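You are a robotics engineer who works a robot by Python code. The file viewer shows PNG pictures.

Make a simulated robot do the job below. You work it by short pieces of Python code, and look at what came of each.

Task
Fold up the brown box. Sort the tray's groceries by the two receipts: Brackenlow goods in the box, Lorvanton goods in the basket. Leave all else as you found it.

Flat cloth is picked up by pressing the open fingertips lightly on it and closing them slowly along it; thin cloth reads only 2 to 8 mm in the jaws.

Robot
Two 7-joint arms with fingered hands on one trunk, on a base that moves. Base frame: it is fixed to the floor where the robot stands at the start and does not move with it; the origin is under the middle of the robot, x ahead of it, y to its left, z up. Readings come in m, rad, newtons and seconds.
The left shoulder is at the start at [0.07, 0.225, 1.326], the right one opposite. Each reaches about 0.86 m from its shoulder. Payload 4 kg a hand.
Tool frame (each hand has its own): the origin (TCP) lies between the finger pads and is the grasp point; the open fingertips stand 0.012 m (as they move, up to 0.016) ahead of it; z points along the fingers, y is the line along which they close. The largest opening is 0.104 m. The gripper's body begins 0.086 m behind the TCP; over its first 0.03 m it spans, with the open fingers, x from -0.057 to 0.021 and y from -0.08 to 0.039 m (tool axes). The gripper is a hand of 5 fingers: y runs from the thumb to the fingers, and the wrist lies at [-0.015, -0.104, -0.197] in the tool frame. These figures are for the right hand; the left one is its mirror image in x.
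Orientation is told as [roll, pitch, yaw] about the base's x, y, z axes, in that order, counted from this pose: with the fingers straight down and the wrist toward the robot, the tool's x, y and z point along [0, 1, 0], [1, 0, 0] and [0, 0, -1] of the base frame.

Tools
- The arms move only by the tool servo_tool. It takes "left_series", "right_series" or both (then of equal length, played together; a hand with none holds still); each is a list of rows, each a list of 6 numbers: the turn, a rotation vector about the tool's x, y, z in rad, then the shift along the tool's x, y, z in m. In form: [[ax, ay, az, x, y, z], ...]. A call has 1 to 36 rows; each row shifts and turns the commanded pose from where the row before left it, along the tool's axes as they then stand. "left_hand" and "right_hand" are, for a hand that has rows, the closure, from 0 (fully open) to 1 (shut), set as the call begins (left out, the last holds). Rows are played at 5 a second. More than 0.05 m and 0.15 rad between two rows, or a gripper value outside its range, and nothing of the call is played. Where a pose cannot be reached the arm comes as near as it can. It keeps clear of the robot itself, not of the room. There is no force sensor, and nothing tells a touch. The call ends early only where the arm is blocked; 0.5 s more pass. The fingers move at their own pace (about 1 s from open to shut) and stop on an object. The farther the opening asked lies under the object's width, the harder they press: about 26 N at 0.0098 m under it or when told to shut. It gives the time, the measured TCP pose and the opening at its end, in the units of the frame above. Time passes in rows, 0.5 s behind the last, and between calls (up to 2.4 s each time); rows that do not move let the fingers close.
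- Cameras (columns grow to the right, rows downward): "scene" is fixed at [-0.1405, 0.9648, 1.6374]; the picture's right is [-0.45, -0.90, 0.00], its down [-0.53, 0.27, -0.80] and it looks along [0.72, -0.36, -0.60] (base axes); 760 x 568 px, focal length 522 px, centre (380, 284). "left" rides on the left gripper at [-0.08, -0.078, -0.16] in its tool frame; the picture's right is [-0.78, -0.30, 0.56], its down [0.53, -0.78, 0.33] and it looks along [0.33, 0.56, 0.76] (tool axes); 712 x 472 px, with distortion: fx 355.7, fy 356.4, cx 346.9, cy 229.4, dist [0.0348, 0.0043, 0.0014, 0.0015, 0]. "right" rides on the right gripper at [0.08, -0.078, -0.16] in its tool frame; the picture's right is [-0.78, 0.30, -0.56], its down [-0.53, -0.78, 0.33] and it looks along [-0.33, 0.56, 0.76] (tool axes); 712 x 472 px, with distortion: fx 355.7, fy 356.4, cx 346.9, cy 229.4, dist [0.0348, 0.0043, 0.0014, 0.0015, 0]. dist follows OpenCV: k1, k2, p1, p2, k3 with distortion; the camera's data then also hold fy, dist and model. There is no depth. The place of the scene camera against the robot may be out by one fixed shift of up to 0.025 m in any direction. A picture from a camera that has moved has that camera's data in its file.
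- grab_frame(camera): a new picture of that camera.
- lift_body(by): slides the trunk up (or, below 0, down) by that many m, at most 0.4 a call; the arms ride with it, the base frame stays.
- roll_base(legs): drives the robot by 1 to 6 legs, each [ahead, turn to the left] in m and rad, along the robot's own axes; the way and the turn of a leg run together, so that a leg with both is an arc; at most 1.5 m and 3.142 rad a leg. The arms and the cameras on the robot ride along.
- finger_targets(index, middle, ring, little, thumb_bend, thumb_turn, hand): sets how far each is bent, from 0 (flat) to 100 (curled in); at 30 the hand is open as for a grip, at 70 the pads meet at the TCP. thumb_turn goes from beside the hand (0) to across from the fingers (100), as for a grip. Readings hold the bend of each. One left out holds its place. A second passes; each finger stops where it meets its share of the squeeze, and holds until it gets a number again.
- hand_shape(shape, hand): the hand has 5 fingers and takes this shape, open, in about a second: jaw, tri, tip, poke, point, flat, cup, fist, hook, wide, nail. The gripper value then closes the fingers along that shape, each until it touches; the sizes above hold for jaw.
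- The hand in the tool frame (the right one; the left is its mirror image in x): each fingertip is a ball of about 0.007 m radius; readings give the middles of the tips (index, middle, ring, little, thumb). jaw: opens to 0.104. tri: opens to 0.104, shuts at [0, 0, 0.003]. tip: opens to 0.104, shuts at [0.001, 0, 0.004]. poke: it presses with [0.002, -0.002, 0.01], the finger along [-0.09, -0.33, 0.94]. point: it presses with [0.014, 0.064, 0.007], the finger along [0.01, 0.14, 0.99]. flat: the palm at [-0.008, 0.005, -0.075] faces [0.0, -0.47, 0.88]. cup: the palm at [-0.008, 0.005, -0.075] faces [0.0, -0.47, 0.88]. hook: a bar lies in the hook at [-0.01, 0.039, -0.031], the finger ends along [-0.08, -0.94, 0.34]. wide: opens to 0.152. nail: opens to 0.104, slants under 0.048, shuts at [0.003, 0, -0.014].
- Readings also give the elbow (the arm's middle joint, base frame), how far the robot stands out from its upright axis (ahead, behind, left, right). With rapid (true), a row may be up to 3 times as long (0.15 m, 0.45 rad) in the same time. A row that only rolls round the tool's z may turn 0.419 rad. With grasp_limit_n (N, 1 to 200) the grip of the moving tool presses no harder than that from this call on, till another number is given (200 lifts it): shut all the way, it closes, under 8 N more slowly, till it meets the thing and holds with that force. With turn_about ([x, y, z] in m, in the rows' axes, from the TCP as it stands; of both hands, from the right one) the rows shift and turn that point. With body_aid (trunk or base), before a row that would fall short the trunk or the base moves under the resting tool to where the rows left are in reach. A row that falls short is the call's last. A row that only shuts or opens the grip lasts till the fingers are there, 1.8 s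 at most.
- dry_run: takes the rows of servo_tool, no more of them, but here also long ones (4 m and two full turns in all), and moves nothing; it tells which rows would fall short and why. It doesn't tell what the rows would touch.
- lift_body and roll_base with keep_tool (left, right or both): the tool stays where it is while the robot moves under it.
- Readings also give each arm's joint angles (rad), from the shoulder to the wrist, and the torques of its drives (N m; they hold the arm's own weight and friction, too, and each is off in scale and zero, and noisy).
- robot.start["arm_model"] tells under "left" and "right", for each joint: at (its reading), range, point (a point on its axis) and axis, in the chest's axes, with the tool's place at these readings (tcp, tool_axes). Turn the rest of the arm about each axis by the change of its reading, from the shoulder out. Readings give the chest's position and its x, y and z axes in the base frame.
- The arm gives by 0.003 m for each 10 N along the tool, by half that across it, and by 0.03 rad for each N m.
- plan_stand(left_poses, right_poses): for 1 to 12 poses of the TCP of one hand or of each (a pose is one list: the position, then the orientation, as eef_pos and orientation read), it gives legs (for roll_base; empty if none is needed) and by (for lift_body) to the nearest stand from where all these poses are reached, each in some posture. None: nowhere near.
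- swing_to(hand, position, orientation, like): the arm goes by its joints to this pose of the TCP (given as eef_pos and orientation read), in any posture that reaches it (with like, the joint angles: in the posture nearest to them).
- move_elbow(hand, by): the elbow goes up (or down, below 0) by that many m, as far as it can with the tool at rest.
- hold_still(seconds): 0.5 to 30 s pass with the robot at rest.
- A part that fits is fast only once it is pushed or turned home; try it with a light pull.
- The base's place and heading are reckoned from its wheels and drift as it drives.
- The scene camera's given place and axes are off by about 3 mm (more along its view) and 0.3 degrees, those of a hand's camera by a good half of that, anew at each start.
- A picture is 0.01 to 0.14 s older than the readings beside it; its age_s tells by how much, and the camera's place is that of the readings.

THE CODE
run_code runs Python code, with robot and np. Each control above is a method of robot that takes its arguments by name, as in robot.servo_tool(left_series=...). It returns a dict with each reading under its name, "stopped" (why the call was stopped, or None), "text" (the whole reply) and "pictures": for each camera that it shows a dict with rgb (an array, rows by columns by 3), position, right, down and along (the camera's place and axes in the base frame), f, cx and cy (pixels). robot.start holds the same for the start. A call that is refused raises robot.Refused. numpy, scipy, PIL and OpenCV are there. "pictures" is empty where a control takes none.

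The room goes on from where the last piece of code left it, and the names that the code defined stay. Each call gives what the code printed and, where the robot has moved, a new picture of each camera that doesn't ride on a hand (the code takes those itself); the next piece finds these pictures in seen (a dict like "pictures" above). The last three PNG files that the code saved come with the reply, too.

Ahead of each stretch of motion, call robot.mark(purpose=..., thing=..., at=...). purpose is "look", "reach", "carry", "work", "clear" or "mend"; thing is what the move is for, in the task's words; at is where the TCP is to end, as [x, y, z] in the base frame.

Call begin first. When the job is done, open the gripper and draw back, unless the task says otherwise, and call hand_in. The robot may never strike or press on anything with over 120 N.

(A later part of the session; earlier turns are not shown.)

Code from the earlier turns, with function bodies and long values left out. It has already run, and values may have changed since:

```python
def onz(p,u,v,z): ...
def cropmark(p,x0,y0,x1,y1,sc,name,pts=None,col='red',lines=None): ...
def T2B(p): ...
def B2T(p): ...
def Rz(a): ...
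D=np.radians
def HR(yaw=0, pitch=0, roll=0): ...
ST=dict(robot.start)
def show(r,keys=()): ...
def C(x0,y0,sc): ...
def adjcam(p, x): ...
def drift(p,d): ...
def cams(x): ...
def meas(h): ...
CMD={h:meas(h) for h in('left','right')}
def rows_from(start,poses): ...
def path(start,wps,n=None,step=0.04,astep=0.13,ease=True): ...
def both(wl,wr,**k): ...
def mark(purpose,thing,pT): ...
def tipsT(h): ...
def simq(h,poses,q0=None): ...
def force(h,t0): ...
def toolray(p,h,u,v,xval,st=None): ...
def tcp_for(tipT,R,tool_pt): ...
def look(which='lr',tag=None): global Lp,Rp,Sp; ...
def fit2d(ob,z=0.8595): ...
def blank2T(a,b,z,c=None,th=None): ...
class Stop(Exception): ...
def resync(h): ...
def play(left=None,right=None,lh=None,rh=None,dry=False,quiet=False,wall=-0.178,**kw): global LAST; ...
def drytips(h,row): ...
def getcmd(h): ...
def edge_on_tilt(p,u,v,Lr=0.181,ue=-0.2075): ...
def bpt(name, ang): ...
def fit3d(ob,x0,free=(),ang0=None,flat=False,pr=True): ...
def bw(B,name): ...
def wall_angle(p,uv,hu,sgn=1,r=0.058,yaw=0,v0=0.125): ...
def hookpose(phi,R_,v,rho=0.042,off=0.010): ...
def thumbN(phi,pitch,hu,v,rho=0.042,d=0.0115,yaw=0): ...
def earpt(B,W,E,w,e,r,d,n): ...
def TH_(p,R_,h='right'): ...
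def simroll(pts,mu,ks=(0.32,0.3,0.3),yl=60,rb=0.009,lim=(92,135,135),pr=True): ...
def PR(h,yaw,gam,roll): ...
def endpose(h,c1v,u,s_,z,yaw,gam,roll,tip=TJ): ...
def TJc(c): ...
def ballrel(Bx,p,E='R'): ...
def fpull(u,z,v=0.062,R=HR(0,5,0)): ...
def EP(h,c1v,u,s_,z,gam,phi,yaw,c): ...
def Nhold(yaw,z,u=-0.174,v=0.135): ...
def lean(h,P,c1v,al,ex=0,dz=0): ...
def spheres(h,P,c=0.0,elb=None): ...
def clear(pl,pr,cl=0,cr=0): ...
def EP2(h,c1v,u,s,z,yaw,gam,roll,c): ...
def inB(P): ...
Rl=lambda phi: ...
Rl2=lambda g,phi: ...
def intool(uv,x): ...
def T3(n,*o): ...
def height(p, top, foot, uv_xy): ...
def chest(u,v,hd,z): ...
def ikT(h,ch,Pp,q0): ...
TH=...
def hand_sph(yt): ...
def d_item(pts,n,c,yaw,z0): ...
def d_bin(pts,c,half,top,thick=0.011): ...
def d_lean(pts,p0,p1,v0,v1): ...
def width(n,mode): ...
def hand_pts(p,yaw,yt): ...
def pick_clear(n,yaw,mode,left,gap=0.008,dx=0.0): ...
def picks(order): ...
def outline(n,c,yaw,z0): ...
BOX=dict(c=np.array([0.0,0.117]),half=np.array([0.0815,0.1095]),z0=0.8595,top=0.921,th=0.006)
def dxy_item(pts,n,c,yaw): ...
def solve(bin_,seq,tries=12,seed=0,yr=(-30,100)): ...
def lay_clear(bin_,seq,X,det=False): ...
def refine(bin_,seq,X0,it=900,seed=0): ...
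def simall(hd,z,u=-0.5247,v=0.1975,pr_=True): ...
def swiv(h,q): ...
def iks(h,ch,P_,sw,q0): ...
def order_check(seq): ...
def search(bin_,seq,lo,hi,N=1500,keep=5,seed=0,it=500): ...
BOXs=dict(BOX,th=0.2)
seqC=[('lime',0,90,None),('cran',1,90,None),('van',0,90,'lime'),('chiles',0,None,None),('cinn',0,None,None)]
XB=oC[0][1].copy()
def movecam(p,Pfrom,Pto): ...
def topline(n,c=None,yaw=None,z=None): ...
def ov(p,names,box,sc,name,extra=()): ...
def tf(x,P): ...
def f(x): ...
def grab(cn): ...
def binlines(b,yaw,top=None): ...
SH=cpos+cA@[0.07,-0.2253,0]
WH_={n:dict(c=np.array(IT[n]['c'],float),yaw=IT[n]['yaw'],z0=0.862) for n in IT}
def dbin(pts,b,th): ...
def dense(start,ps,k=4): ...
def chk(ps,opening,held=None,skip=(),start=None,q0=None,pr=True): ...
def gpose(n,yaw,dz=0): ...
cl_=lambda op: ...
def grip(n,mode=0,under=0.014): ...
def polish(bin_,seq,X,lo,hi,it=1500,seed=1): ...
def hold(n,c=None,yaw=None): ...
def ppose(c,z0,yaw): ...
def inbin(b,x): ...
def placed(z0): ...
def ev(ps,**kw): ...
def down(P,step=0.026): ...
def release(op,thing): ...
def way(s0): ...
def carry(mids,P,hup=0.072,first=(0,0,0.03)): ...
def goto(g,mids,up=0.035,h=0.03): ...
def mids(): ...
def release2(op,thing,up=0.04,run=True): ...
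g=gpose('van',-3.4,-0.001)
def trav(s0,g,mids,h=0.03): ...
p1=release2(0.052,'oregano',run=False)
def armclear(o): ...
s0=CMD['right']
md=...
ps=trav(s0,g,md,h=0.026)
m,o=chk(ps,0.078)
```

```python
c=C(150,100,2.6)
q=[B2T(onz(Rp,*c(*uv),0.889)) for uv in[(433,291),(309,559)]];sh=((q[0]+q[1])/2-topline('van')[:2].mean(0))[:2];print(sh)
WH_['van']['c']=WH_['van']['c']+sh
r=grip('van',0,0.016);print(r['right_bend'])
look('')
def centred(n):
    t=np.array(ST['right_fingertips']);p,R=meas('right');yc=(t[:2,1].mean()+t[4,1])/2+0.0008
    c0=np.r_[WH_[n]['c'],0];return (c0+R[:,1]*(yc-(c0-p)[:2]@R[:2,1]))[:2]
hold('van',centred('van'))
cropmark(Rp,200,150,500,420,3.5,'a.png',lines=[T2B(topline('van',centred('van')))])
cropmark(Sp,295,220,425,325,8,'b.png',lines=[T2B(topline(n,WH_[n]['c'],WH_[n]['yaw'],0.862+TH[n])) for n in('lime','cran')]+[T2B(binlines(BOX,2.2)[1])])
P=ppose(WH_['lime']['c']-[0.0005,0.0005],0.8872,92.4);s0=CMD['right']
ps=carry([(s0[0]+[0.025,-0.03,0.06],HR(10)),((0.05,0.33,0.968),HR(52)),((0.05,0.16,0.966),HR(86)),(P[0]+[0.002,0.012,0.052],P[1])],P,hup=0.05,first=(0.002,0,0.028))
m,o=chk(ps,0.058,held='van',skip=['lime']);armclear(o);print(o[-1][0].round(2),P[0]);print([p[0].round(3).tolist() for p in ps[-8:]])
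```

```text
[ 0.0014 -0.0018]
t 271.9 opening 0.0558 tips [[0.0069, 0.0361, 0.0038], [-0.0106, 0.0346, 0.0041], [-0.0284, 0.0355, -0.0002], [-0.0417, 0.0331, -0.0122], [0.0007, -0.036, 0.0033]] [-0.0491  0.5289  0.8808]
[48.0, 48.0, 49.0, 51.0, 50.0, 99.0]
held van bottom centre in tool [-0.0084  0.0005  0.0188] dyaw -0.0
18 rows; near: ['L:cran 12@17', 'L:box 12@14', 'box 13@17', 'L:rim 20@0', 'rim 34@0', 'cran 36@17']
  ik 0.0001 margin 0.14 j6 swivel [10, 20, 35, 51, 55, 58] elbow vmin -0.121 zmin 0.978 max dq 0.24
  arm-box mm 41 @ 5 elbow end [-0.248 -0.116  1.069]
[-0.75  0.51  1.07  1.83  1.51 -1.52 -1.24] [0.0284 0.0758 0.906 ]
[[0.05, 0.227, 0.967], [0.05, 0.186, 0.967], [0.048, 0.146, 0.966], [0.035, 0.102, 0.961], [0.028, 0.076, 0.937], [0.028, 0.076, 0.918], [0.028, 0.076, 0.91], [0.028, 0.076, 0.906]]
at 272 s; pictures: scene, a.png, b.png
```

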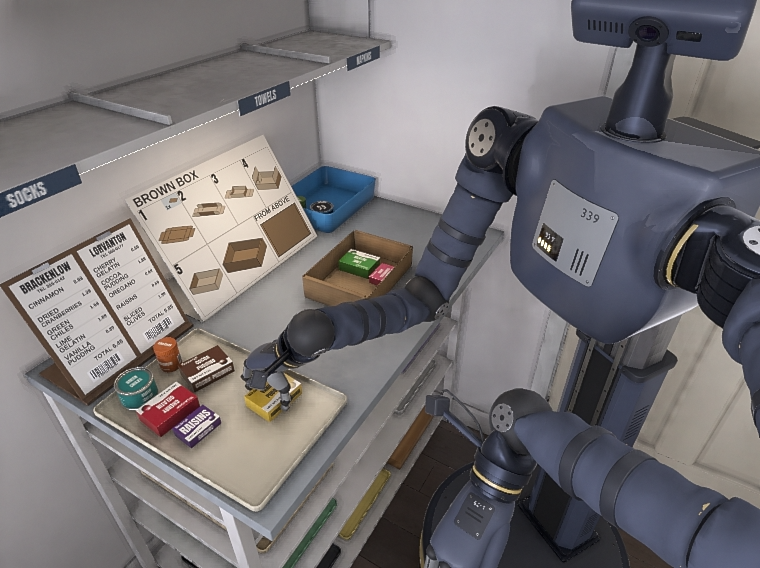

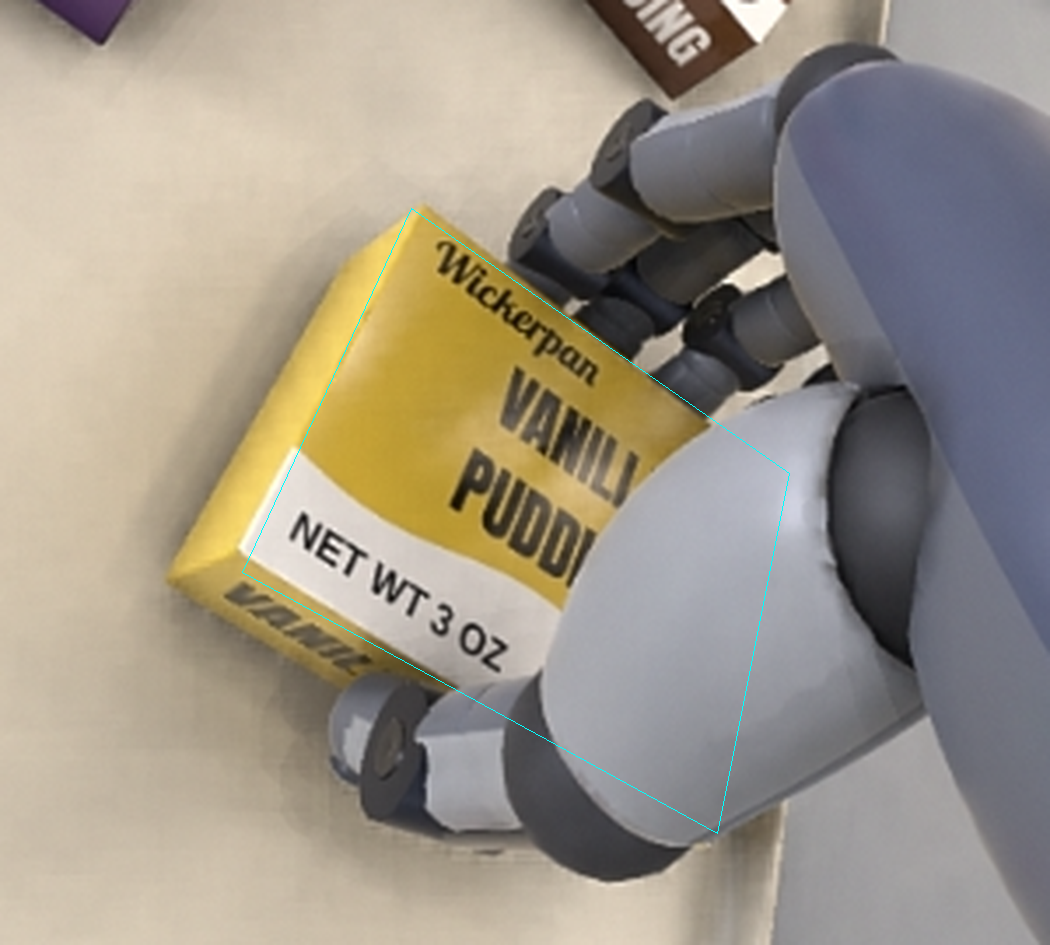

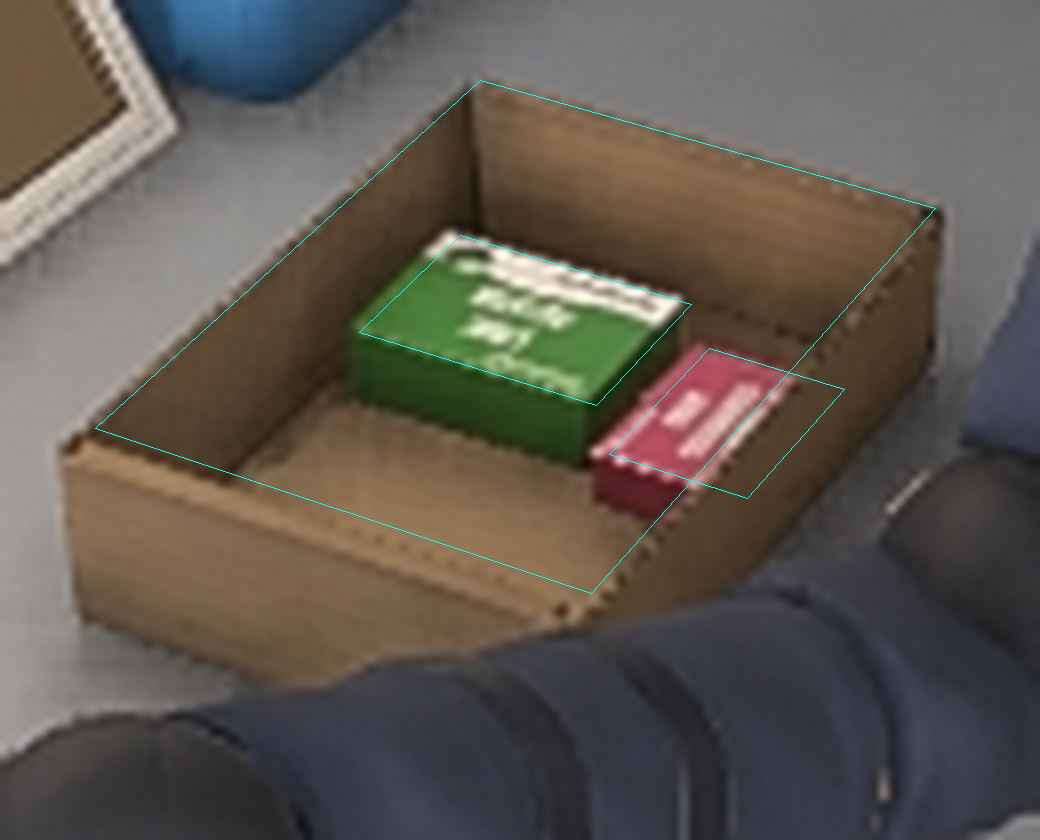

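```python
ps=carry([(s0[0]+[0.025,-0.03,0.06],HR(10)),((0.05,0.33,0.968),HR(54)),((0.04,0.16,0.966),HR(88)),(P[0]+[0.001,0.012,0.052],P[1])],P,hup=0.05,first=(0.002,0,0.028))
m,o=chk(ps,0.058,held='van',skip=['lime']);assert m>0.006 and armclear(o)>0.02
mark('carry','vanilla pudding',P[0])
r=play(right=ps)
look('r')
```

```text
18 rows; near: ['L:cran 12@17', 'box 13@17', 'L:box 13@14', 'L:rim 20@0', 'rim 34@0', 'cran 36@17']
  ik 0.0001 margin 0.14 j6 swivel [10, 20, 35, 51, 56, 58] elbow vmin -0.122 zmin 0.978 max dq 0.24
  arm-box mm 40 @ 5 elbow end [-0.248 -0.116  1.069]
t 275.8 stopped None
left T [-0.4659  0.6741  0.94  ] rpyT [ 0.1  0.1 82.7] open 0.0388 jaw elbow [-0.763  0.693  1.235]
   q [1.407, 0.876, -1.939, 2.276, 0.555, -1.538, 2.025] tau [12.22, 0.63, 7.22, 2.17, -0.7, -0.5, 0.11]
right T [0.0304 0.0762 0.908 ] rpyT [-0.2  0.1 92.2] open 0.0553 jaw elbow [-0.25  -0.105  1.057]
   q [-0.709, 0.499, 1.086, 1.836, 1.478, -1.562, -1.239] tau [-3.69, 8.85, 5.04, 4.44, 0.46, 0.08, 0.01]
base [-0.5268  0.1991] 57.73 chest z 1.2782
  err left [ 1.1 -0.6  0.9] [-0.2  0.  -0.1]
  err right [2.  0.4 2. ] [-0.  -0.2 -0.2]
at 276 s; pictures: scene, r.png
```

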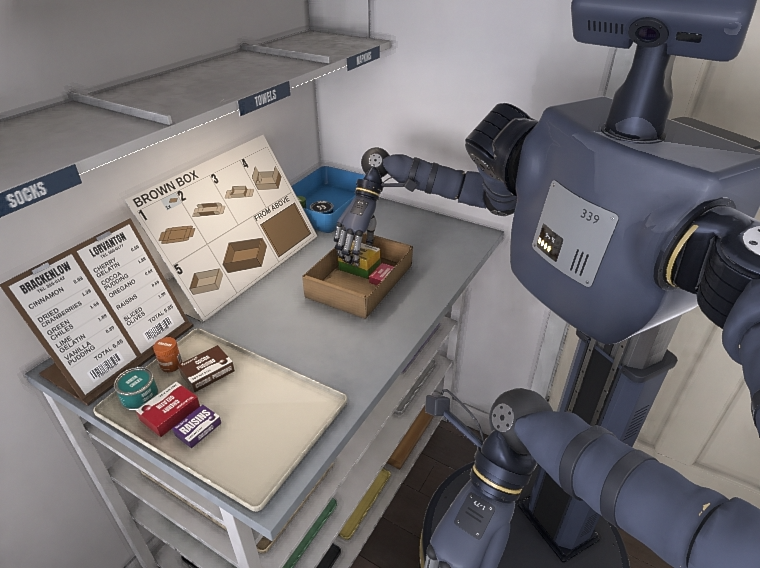

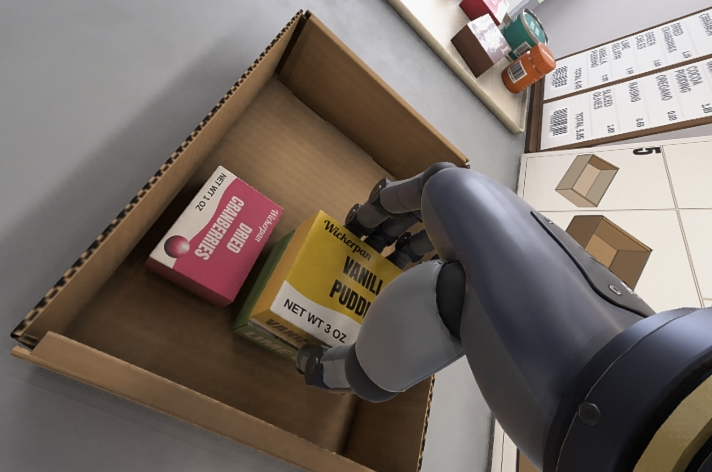

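```python
placed(0.889)
bl=[np.array([[0.232,0.45,0.857],[0.343,0.45,1.10],[0.343,0.72,1.10],[0.232,0.72,0.857],[0.232,0.45,0.857]]),np.array([[0.217,0.43,0.857],[0.367,0.43,1.118]]),np.array([[0.217,0.43,0.857],[0.217,0.0,0.857]])]
cropmark(Rp,430,0,712,200,4.4,'a.png',lines=[T2B(l) for l in bl]+[T2B(topline(n)) for n in('chiles','cinn','cocoa')])
cropmark(Sp,0,200,260,450,4,'b.png',lines=[T2B(l) for l in bl]+[T2B(topline(n)) for n in('chiles','cinn','cocoa')])
s0=(CMD['right'][0]+[0,0,0.004],CMD['right'][1])
for yw in(55,62,70):
    g=gpose('chiles',yw,-0.001)
    ps=path(s0,[(s0[0]+[0,0.003,0.03],s0[1]),(s0[0]+[0.008,0.05,0.055],HR(90)),((0.10,0.42,0.972),HR(yw+8)),(g[0]+[-0.018,-0.03,0.065],HR(yw+1)),(g[0]+[0,0,0.03],g[1]),(g[0]+[0,0,0.009],g[1])],step=0.046,astep=0.14)+[(g[0]+[0,0,0.002],g[1]),g]
    m,o=chk(ps,0.079,start=s0);print(o[-1][0].round(2))
```

```text
placed van [0.0389 0.077  0.8892] 92.2
18 rows; near: ['chiles 7@15', 'van 8@0', 'box 11@0', 'board 12@17', 'rim 12@17', 'cherry 16@17']
  ik 0.0001 margin 0.40 j6 swivel [54, 50, 50, 41, 32, 29] elbow vmin -0.112 zmin 1.059 max dq 0.31
[ 0.98  0.33 -0.37  0.61  0.51 -0.9  -0.04]
18 rows; near: ['chiles 7@15', 'van 8@0', 'box 11@0', 'board 14@17', 'rim 14@17', 'lime 20@0']
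  ik 0.0002 margin 0.40 j6 swivel [54, 51, 51, 42, 32, 29] elbow vmin -0.112 zmin 1.061 max dq 0.32
[ 1.01  0.34 -0.37  0.54  0.64 -0.88 -0.24]
18 rows; near: ['chiles 7@15', 'van 8@0', 'box 11@0', 'rim 15@17', 'board 18@17', 'lime 20@0']
  ik 0.0001 margin 0.39 j4 swivel [54, 51, 52, 43, 33, 29] elbow vmin -0.112 zmin 1.063 max dq 0.36
[ 1.06  0.34 -0.37  0.42  0.78 -0.87 -0.5 ]
at 276 s; pictures: a.png, b.png
```

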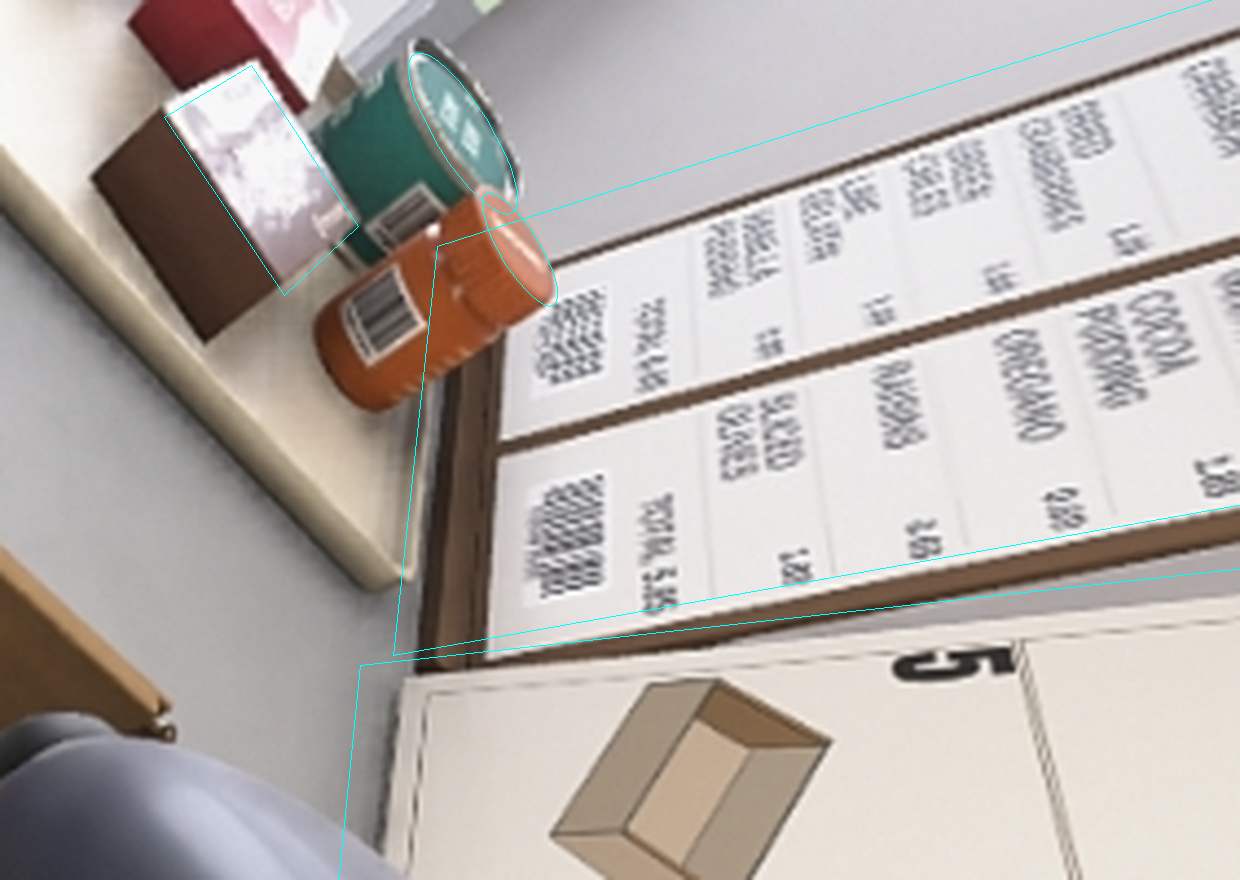

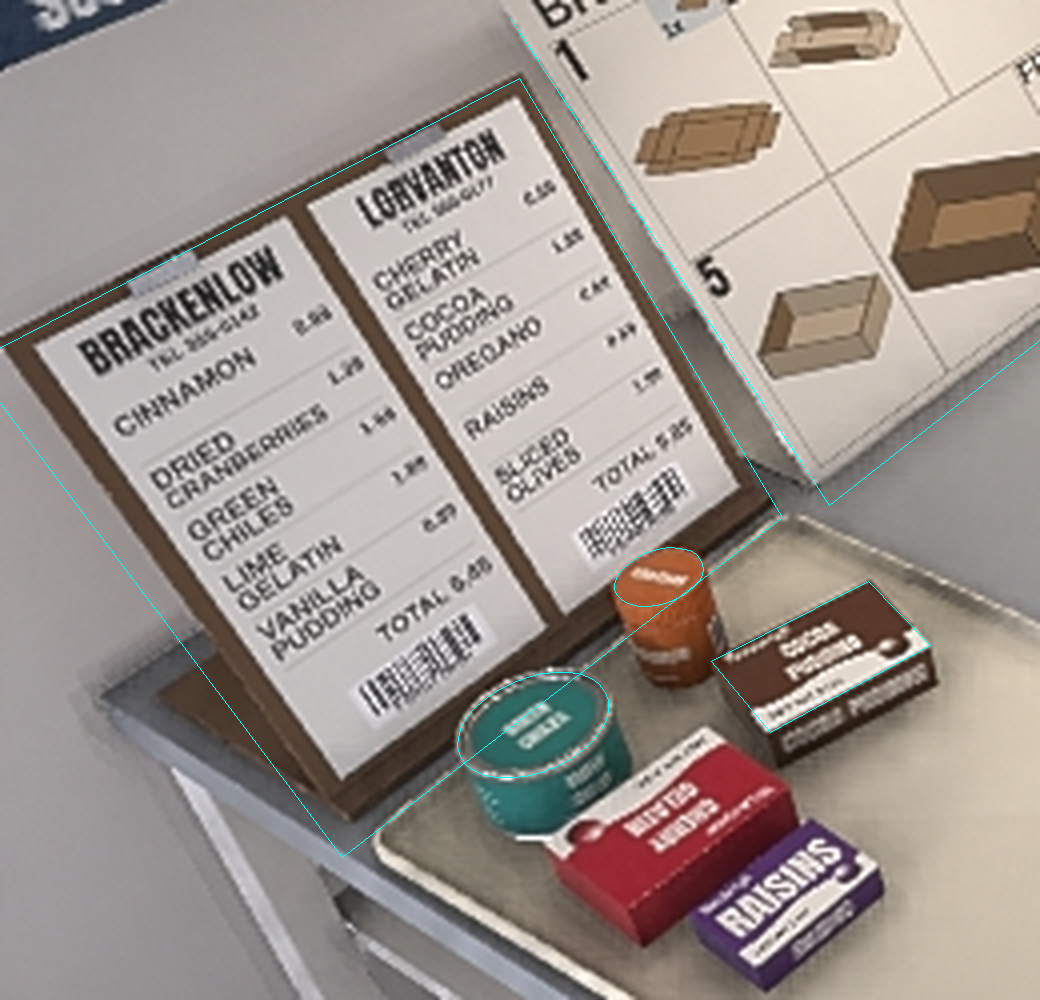

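```python
g=gpose('chiles',60,-0.001)
def w2(s0): return path(s0,[(s0[0]+[0,0.003,0.03],s0[1]),(s0[0]+[0.008,0.05,0.055],HR(90)),((0.10,0.42,0.972),HR(68)),(g[0]+[-0.018,-0.03,0.065],HR(61)),(g[0]+[0,0,0.03],g[1]),(g[0]+[0,0,0.009],g[1])],step=0.046,astep=0.14)+[(g[0]+[0,0,0.002],g[1]),g]
release(0.081,'vanilla pudding')
ps=w2(CMD['right']);m,o=chk(ps,0.081);assert m>0.005
mark('reach','green chiles',g[0])
r=play(right=ps)
look('')
cropmark(Rp,150,100,600,472,2.6,'a.png',lines=[T2B(topline(n)) for n in('chiles','cherry','rais','cocoa','cinn')],pts=[T2B(t) for t in tipsT('right')])
```

```text
released, opening 0.0665
18 rows; near: ['chiles 8@15', 'van 9@0', 'box 11@0', 'board 13@17', 'rim 13@17', 'cherry 19@17']
  ik 0.0002 margin 0.40 j6 swivel [54, 50, 51, 42, 32, 29] elbow vmin -0.112 zmin 1.061 max dq 0.32
t 280.8 stopped None
left T [-0.4659  0.6745  0.9398] rpyT [ 0.1  0.1 82.7] open 0.0388 jaw elbow [-0.763  0.693  1.235]
   q [1.403, 0.874, -1.941, 2.274, 0.552, -1.536, 2.026] tau [12.55, 1.87, 7.25, 2.48, -0.63, -0.49, 0.05]
right T [0.1737 0.6461 0.8959] rpyT [-0.3  0.  59.9] open 0.0822 jaw elbow [-0.069  0.317  1.127]
   q [1.011, 0.318, -0.325, 0.529, 0.564, -0.874, -0.209] tau [19.84, 3.87, 1.77, 7.23, 0.02, 0.71, 0.04]
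base [-0.5268  0.1991] 57.73 chest z 1.2793
  err left [ 1.2 -0.3  0.7] [-0.2  0.  -0.1]
  err right [1.9 0.8 1.9] [-0.1 -0.2 -0.1]
at 281 s; pictures: scene, a.png
```

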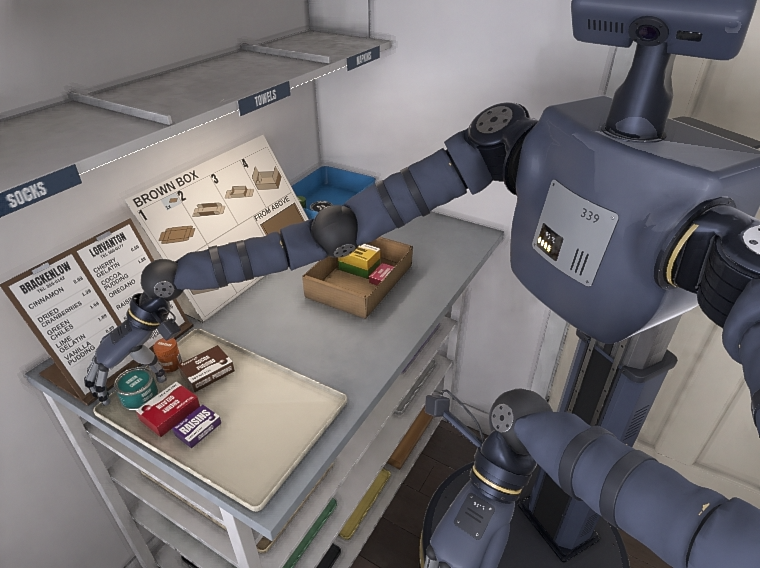

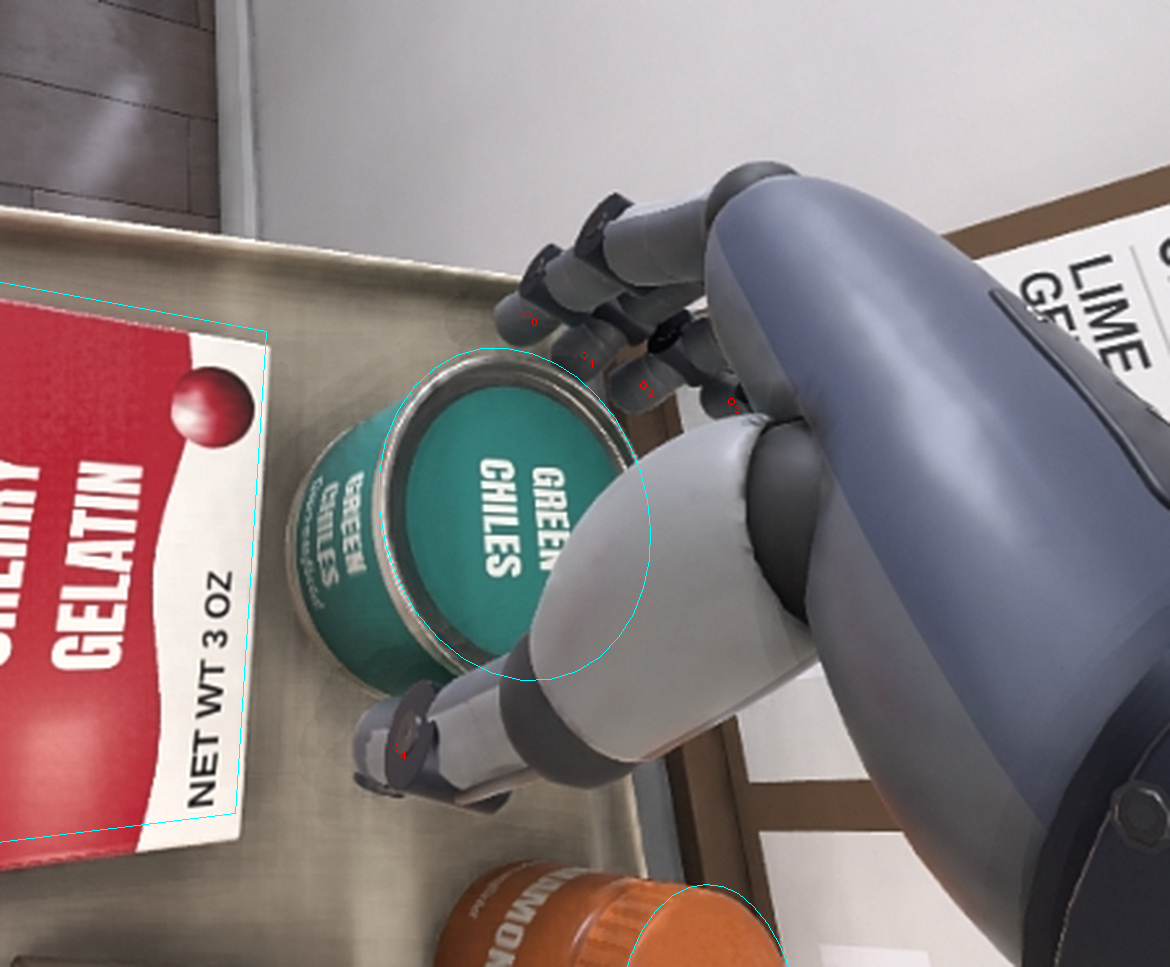

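```python
c=C(150,100,2.6)
q=[B2T(onz(Rp,*c(*uv),0.889)) for uv in[(271,346),(240,838)]];print('cherry',q,topline('cherry')[[0,3]])
r=grip('chiles',0,0.011);print(r['right_bend'])
look('')
t=np.array(r['right_fingertips']);p,R=meas('right');yc=(t[:2,1].mean()+t[4,1])/2+0.001
c0=p+R@[-0.0025,yc,0];hold('chiles',c0[:2])
cropmark(Rp,200,150,500,420,3.5,'a.png',lines=[T2B(topline('chiles',c0[:2])),T2B(topline('chiles',c0[:2],z=0.862))])
P=ppose(inbin(BOX,XB[3])-[0.001,0.0],0.8603,XB[3][2]+2.2);s0=CMD['right']
ps=carry([(s0[0]+[-0.025,-0.035,0.075],HR(60)),((0.07,0.42,0.985),HR(58)),(P[0]+[0.018,0.05,0.088],HR(55))],P,hup=0.09,first=(-0.003,-0.003,0.032))
m,o=chk(ps,0.062,held='chiles');armclear(o);print(o[-1][0].round(2),P[0]);print([p[0].round(3).tolist() for p in ps[-8:]])
m2,_=chk([P,(P[0]+[0,0,0.06],P[1])],0.076,skip=['chiles'],start=P,q0=o[-1][0])
```

```text
cherry [array([0.1301, 0.6792, 0.889 ]), array([0.1213, 0.595 , 0.889 ])] [[0.1294 0.6822 0.889 ]
 [0.1206 0.5986 0.889 ]]
t 282.1 opening 0.0575 tips [[0.0064, 0.0373, 0.0044], [-0.0124, 0.037, 0.0047], [-0.0271, 0.0311, 0.0006], [-0.0421, 0.033, -0.0124], [0.0, -0.0359, 0.0028]] [0.1739 0.6458 0.8954]
[47.0, 47.0, 52.0, 52.0, 49.0, 100.0]
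held chiles bottom centre in tool [-0.0023  0.0017  0.0334] dyaw -59.9
18 rows; near: ['box 8@16', 'L:rim 9@0', 'cran 9@17', 'L:cherry 13@1', 'L:cran 13@15', 'L:box 16@13']
  ik 0.0002 margin 0.09 j4 swivel [27, 33, 42, 52, 58, 59] elbow vmin -0.123 zmin 1.052 max dq 0.26
  arm-box mm 76 @ 6 elbow end [-0.328 -0.111  1.059]
[-0.83  0.29  0.81  2.29  0.93 -1.1  -0.31] [-0.0269  0.1618  0.8937]
[[0.018, 0.283, 0.984], [0.003, 0.245, 0.983], [-0.01, 0.208, 0.981], [-0.025, 0.168, 0.961], [-0.027, 0.162, 0.927], [-0.027, 0.162, 0.906], [-0.027, 0.162, 0.898], [-0.027, 0.162, 0.894]]
2 rows; near: ['cran 4@0', 'box 6@0', 'lime 44@0', 'van 44@0', 'basket 176@0', 'card 182@0']
  ik 0.0002 margin 0.10 j4 swivel [59, 59, 59, 59, 59, 59] elbow vmin -0.123 zmin 1.059 max dq 0.15
at 282 s; pictures: scene, a.png
```

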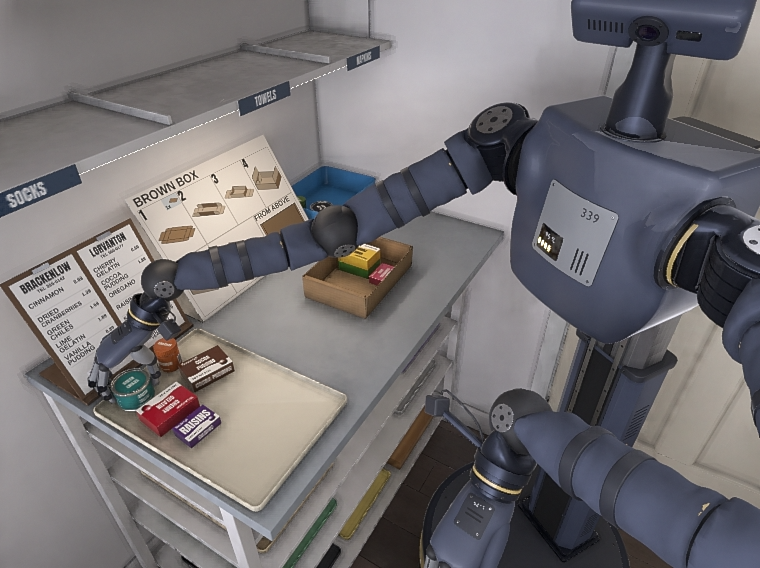

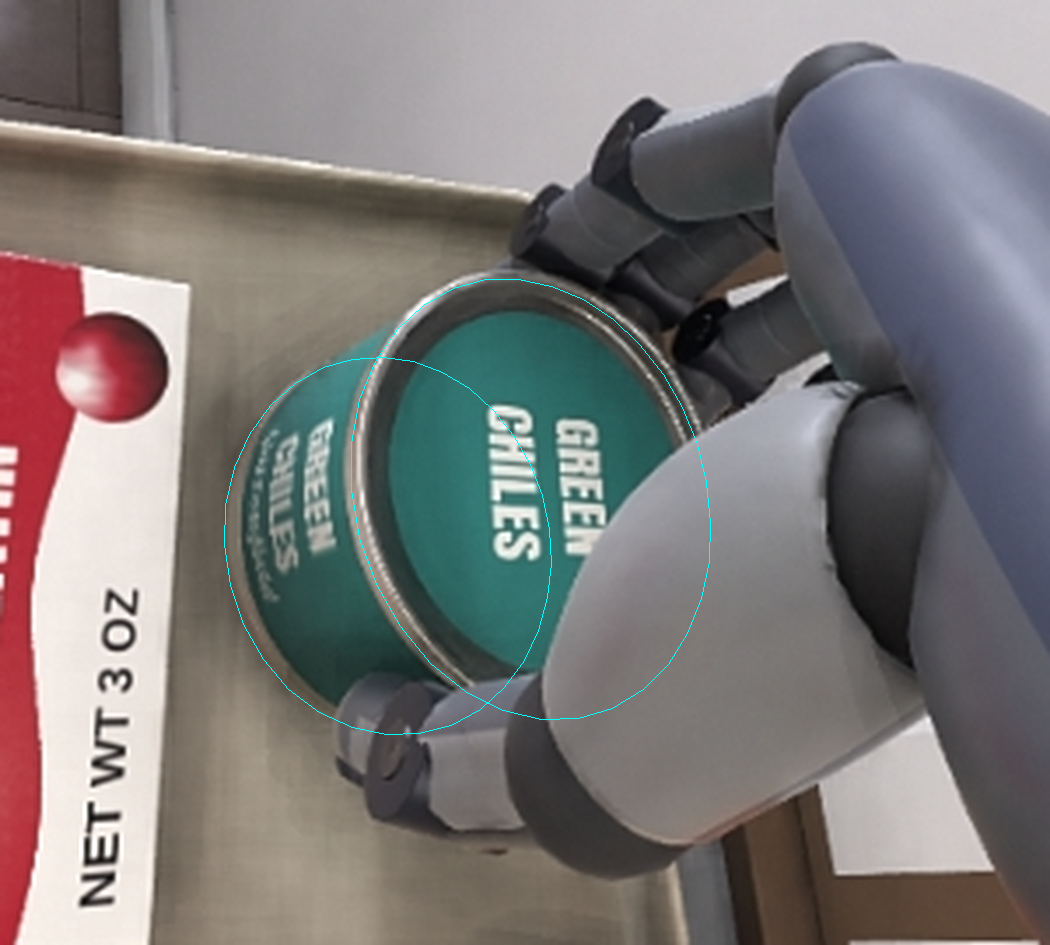

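```python
WH_['cherry']['c']=WH_['cherry']['c']+[0.0007,-0.0033]
rel=lambda b,n:(WH_[n]['c']-b['c'])@Rz(D(b['yaw']))[:2,:2]
XB[0,:2]=rel(BOX,'van');XB[1,:2]=rel(BOX,'cran');print(XB[:2])
def polish2(bin_,seq,X,idx,lo,hi,it=1200,seed=1):
    rng=np.random.default_rng(seed);X=np.array(X,float);names=[seq[i][0] for i in idx]
    def f(X):
        X[idx,2]=np.clip(X[idx,2],lo,hi);v=np.array([a for a,n,_ in lay_clear(bin_,seq,X,True) if n in names]);return -np.log(np.exp(-v/0.0012).sum())*0.0012
    b=f(X)
    for i in range(it):
        sg=0.007*(1-i/it)**2+0.0005;Y=X.copy();k=rng.choice(idx,size=rng.integers(1,3));Y[k]+=rng.normal(size=(len(k),3))*[sg,sg,sg*1500];v=f(Y)
        if v>b: X,b=Y,v
    print([(seq[i][0],np.round(X[i],3).tolist()) for i in idx]);print('    ',[(round(float(v)*1000,1),a,b_) for v,a,b_ in lay_clear(bin_,seq,X,True) if a in names][:7]);return X
XB1=polish2(BOXs,seqC,XB,[3,4],[58,30],[100,102])
XB2=polish2(BOXs,seqC,XB,[3,4],[50,30],[100,112])
Y=XB.copy();Y[3]=[0.028,0.045,95];Y[4]=[-0.045,0.05,70];XB3=polish2(BOXs,seqC,Y,[3,4],[40,58],[105,105])
```

```text
[[ 0.0275 -0.041  47.2699]
 [-0.0502 -0.0313 51.8083]]
[('chiles', [-0.036, 0.047, 58.0]), ('cinn', [0.029, 0.047, 101.087])]
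     [(5.6, 'chiles', 'hand-cran'), (5.7, 'chiles', 'hand-wall'), (10.7, 'cinn', 'hand-van'), (10.8, 'cinn', 'hand-wall'), (12.5, 'cinn', 'chiles'), (12.7, 'chiles', 'item-wall'), (13.7, 'chiles', 'cran')]
[('chiles', [-0.029, 0.047, 50.0]), ('cinn', [0.038, 0.044, 112.0])]
     [(8.9, 'chiles', 'hand-wall'), (8.9, 'chiles', 'hand-cran'), (10.5, 'cinn', 'hand-van'), (10.5, 'cinn', 'hand-wall'), (12.8, 'cinn', 'hand-chiles'), (13.2, 'cinn', 'chiles'), (13.4, 'chiles', 'cran')]
[('chiles', [0.005, 0.048, 54.572]), ('cinn', [-0.054, 0.052, 91.25])]
     [(6.2, 'chiles', 'hand-wall'), (6.8, 'cinn', 'item-wall'), (6.9, 'cinn', 'chiles'), (7.8, 'chiles', 'hand-cran'), (9.2, 'cinn', 'hand-wall'), (10.7, 'cinn', 'hand-chiles'), (12.4, 'chiles', 'hand-van')]
at 282 s; pictures: none, as the robot has not moved
```

```python
XB[3]=[-0.0315,0.047,53];XB[4]=[0.034,0.046,104]
P=ppose(inbin(BOX,XB[3])-[0.0005,0.0004],0.8606,XB[3][2]+2.2)
ps=carry([(s0[0]+[-0.025,-0.035,0.075],HR(60)),((0.07,0.42,0.982),HR(60)),(P[0]+[0.018,0.05,0.084],HR(57))],P,hup=0.088,first=(-0.003,-0.003,0.032))
m,o=chk(ps,0.062,held='chiles');assert m>0.005
d=play(right=ps,dry=True)
if 'every row' in d['text']:
    mark('carry','green chiles',P[0])
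    r=play(right=ps)
    look('r')
```

```text
18 rows; near: ['box 9@16', 'L:rim 9@0', 'cran 9@17', 'L:cherry 12@1', 'L:box 13@13', 'L:cran 14@16']
  ik 0.0002 margin 0.10 j4 swivel [27, 33, 43, 52, 58, 59] elbow vmin -0.124 zmin 1.052 max dq 0.26
every row is in reach
right fingertips at the last pose, as now bent (base frame): [[0.756, 0.583, 0.892], [0.774, 0.582, 0.892], [0.788, 0.575, 0.896], [0.803, 0.576, 0.908], [0.758, 0.509, 0.893]]
t 286.0 stopped None
left T [-0.4656  0.6743  0.9398] rpyT [ 0.1  0.1 82.7] open 0.0388 jaw elbow [-0.763  0.693  1.235]
   q [1.405, 0.876, -1.939, 2.276, 0.553, -1.538, 2.026] tau [12.09, 1.61, 7.58, 2.29, -0.61, -0.48, 0.13]
right T [-0.0257  0.1622  0.8954] rpyT [-0.3 -0.1 55.1] open 0.0574 jaw elbow [-0.329 -0.102  1.051]
   q [-0.794, 0.271, 0.826, 2.293, 0.935, -1.147, -0.356] tau [-2.96, 5.4, 4.17, 5.95, 0.18, 0.96, -0.06]
base [-0.5268  0.1991] 57.73 chest z 1.2791
  err left [ 1.4 -0.4  0.7] [-0.2  0.  -0.1]
  err right [1.2 0.  1.4] [-0.1 -0.3 -0.1]
at 286 s; pictures: scene, r.png
```

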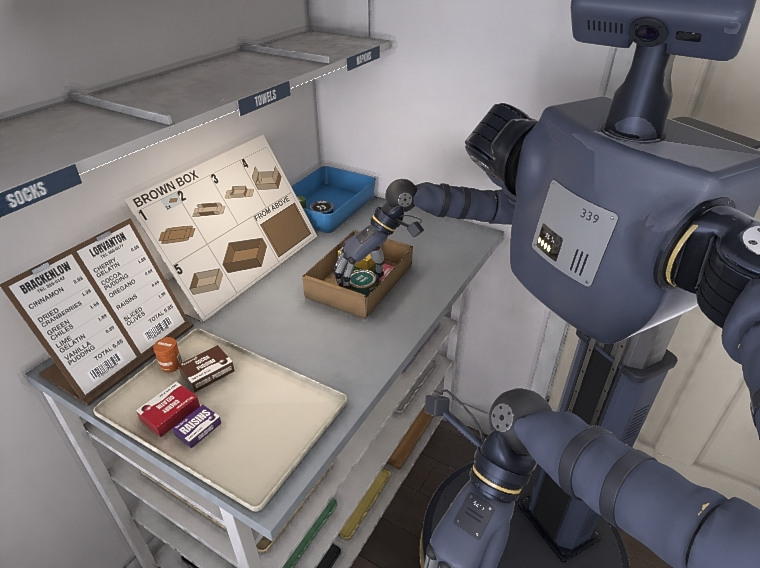

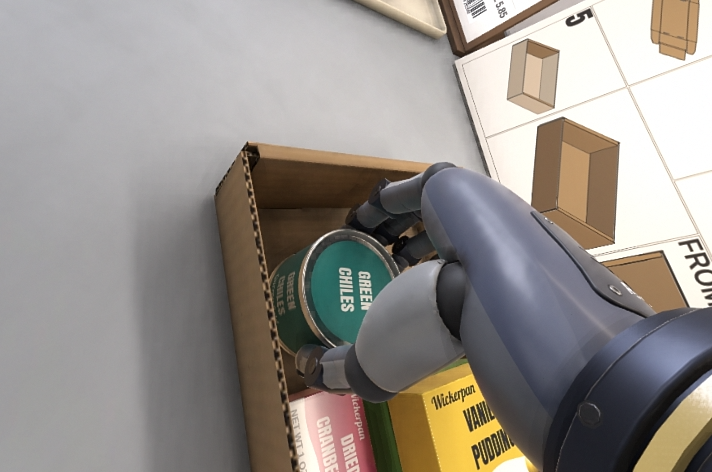

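```python
placed(0.862)
WH_['cinn']['c']=WH_['cinn']['c']+[0.0,-0.001]
g=gpose('cinn',84,-0.001)
p1=release2(0.076,'green chiles',up=0.042,run=False);m1,o1=chk(p1,0.076)
md=lambda s0:[(s0[0]+[0.012,0.03,0.025],HR(57)),((0.085,0.37,0.972),HR(72)),(g[0]+[-0.02,-0.03,0.055],HR(83))]
m,o=chk(trav(p1[-1],g,md(p1[-1])),0.076,start=p1[-1],q0=o1[-1][0]);assert min(m,m1)>0.003
release2(0.076,'green chiles',up=0.042)
s0=CMD['right'];ps=trav(s0,g,md(s0));m,o=chk(ps,0.062);assert m>0.004
mark('reach','cinnamon',g[0])
r=play(right=ps,rh=cl_(0.062))
look('')
cropmark(Rp,150,100,600,472,2.6,'a.png',lines=[T2B(topline(n,WH_[n]['c'])) for n in('cherry','rais','cocoa','cinn')],pts=[T2B(t) for t in tipsT('right')])
```

```text
placed chiles [-0.0226  0.1622  0.862 ] -4.8
6 rows; near: ['chiles 3@0', 'cran 4@0', 'box 6@0', 'lime 43@0', 'van 43@0', 'basket 176@0']
  ik 0.0000 margin 0.14 j4 swivel [56, 56, 56, 56, 56, 56] elbow vmin -0.112 zmin 1.050 max dq 0.06
14 rows; near: ['box 14@0', 'cinn 17@11', 'board 21@13', 'chiles 26@0', 'rim 31@13', 'cocoa 40@13']
  ik 0.0001 margin 0.12 j4 swivel [54, 51, 53, 48, 36, 36] elbow vmin -0.110 zmin 1.050 max dq 0.29
released, opening 0.0767
14 rows; near: ['cinn 10@11', 'box 18@0', 'board 22@13', 'chiles 24@0', 'rim 31@13', 'cocoa 39@13']
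  ik 0.0001 margin 0.12 j4 swivel [54, 51, 53, 48, 36, 36] elbow vmin -0.111 zmin 1.051 max dq 0.29
t 291.6 stopped None
left T [-0.4657  0.6746  0.9396] rpyT [ 0.1  0.1 82.7] open 0.0388 jaw elbow [-0.763  0.693  1.235]
   q [1.407, 0.876, -1.939, 2.276, 0.553, -1.538, 2.026] tau [12.38, 1.96, 7.71, 2.59, -0.62, -0.44, 0.05]
right T [0.1869 0.5569 0.9113] rpyT [ 0.   0.2 84. ] open 0.062 jaw elbow [-0.034  0.236  1.108]
   q [0.866, 0.548, -0.278, 0.775, 0.988, -1.131, -0.759] tau [17.08, 6.32, 3.31, 6.61, 0.38, 0.64, 0.05]
base [-0.5267  0.1992] 57.73 chest z 1.2788
  err left [ 1.3 -0.1  0.5] [-0.2  0.  -0.1]
  err right [2.7 1.6 1.3] [-0.2  0.  -0. ]
at 292 s; pictures: scene, a.png
```

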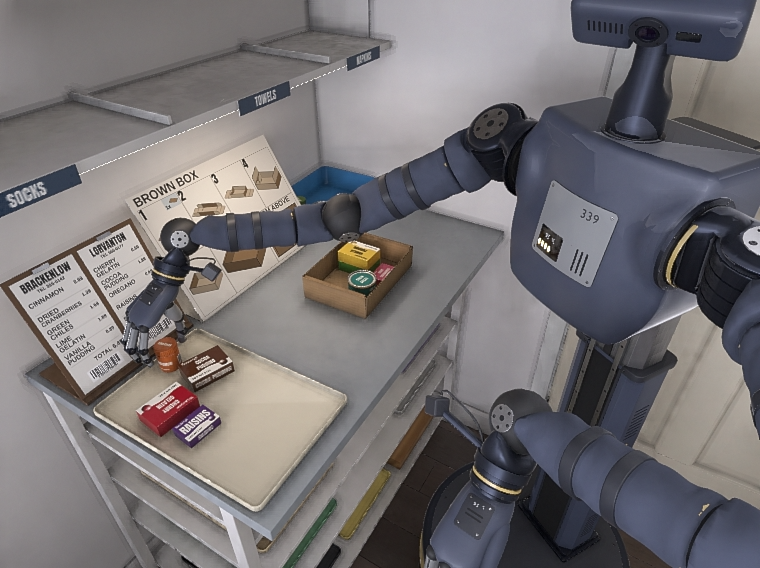

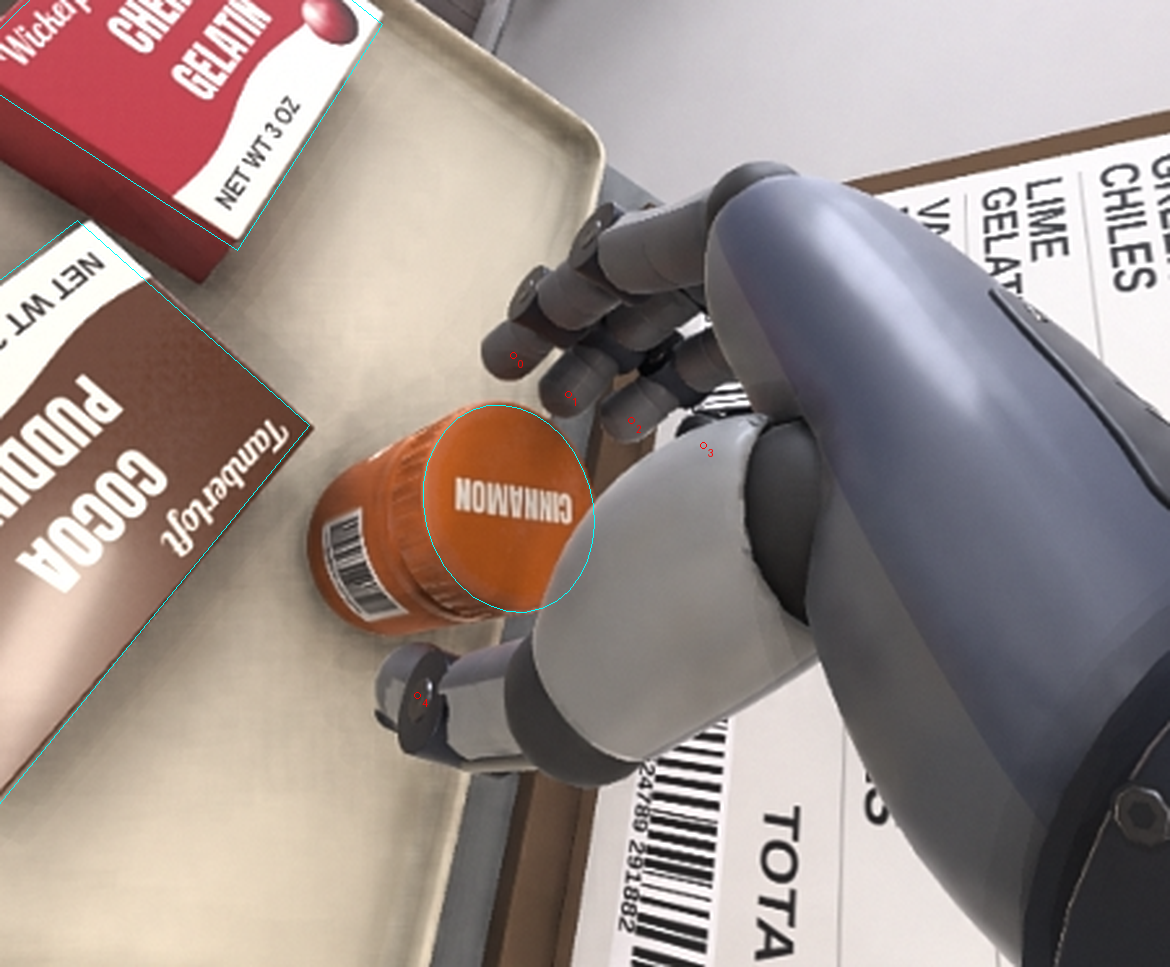

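```python
r=grip('cinn',0,0.014);print(r['right_bend'])
look('')
t=np.array(r['right_fingertips']);p,R=meas('right');yc=(t[:2,1].mean()+t[4,1])/2+0.0015
c0=p+R@[-0.002,yc,0];hold('cinn',c0[:2])
cropmark(Rp,200,150,500,420,3.5,'a.png',lines=[T2B(topline('cinn',c0[:2])),T2B(topline('cinn',c0[:2],z=0.862))])
P=ppose(inbin(BOX,XB[4])-[0.0012,0.0004],0.8603,XB[4][2]+2.2);s0=CMD['right']
ps=carry([(s0[0]+[-0.025,-0.04,0.07],HR(86)),((0.09,0.35,0.995),HR(97)),(P[0]+[0.01,0.04,0.084],HR(105))],P,hup=0.09,first=(-0.002,-0.002,0.032))
m,o=chk(ps,0.04,held='cinn');armclear(o);print(o[-1][0].round(2),P[0]);print([p[0].round(3).tolist() for p in ps[-8:]])
m2,_=chk([P,(P[0]+[0,0,0.06],P[1])],0.054,skip=['cinn'],start=P,q0=o[-1][0])
```

```text
t 292.9 opening 0.0353 tips [[0.0058, 0.0247, 0.0037], [-0.0106, 0.024, 0.003], [-0.0268, 0.0178, 0.0001], [-0.0429, 0.0208, -0.0121], [0.0003, -0.0248, 0.0032]] [0.1868 0.5566 0.9113]
[56.0, 57.0, 61.0, 61.0, 56.0, 100.0]
held cinn bottom centre in tool [-0.002   0.0015  0.0493] dyaw -84.0
15 rows; near: ['box 8@14', 'L:rim 9@0', 'van 10@14', 'L:chiles 10@11', 'chiles 14@14', 'L:cocoa 15@1']
  ik 0.0001 margin 0.37 j6 swivel [34, 39, 51, 55, 54, 55] elbow vmin -0.092 zmin 1.064 max dq 0.21
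  arm-box mm 106 @ 14 elbow end [-0.183 -0.089  1.064]
[-0.58  0.68  0.84  1.82  1.49 -1.54 -1.23] [0.0393 0.1618 0.9096]
[[0.074, 0.296, 0.995], [0.062, 0.253, 0.994], [0.052, 0.212, 0.994], [0.041, 0.171, 0.98], [0.039, 0.162, 0.944], [0.039, 0.162, 0.922], [0.039, 0.162, 0.914], [0.039, 0.162, 0.91]]
2 rows; near: ['van 7@0', 'box 9@0', 'chiles 16@0', 'lime 17@0', 'cran 64@0', 'shelf 90@1']
  ik 0.0001 margin 0.37 j6 swivel [55, 55, 55, 55, 55, 54] elbow vmin -0.094 zmin 1.064 max dq 0.12
at 293 s; pictures: scene, a.png
```

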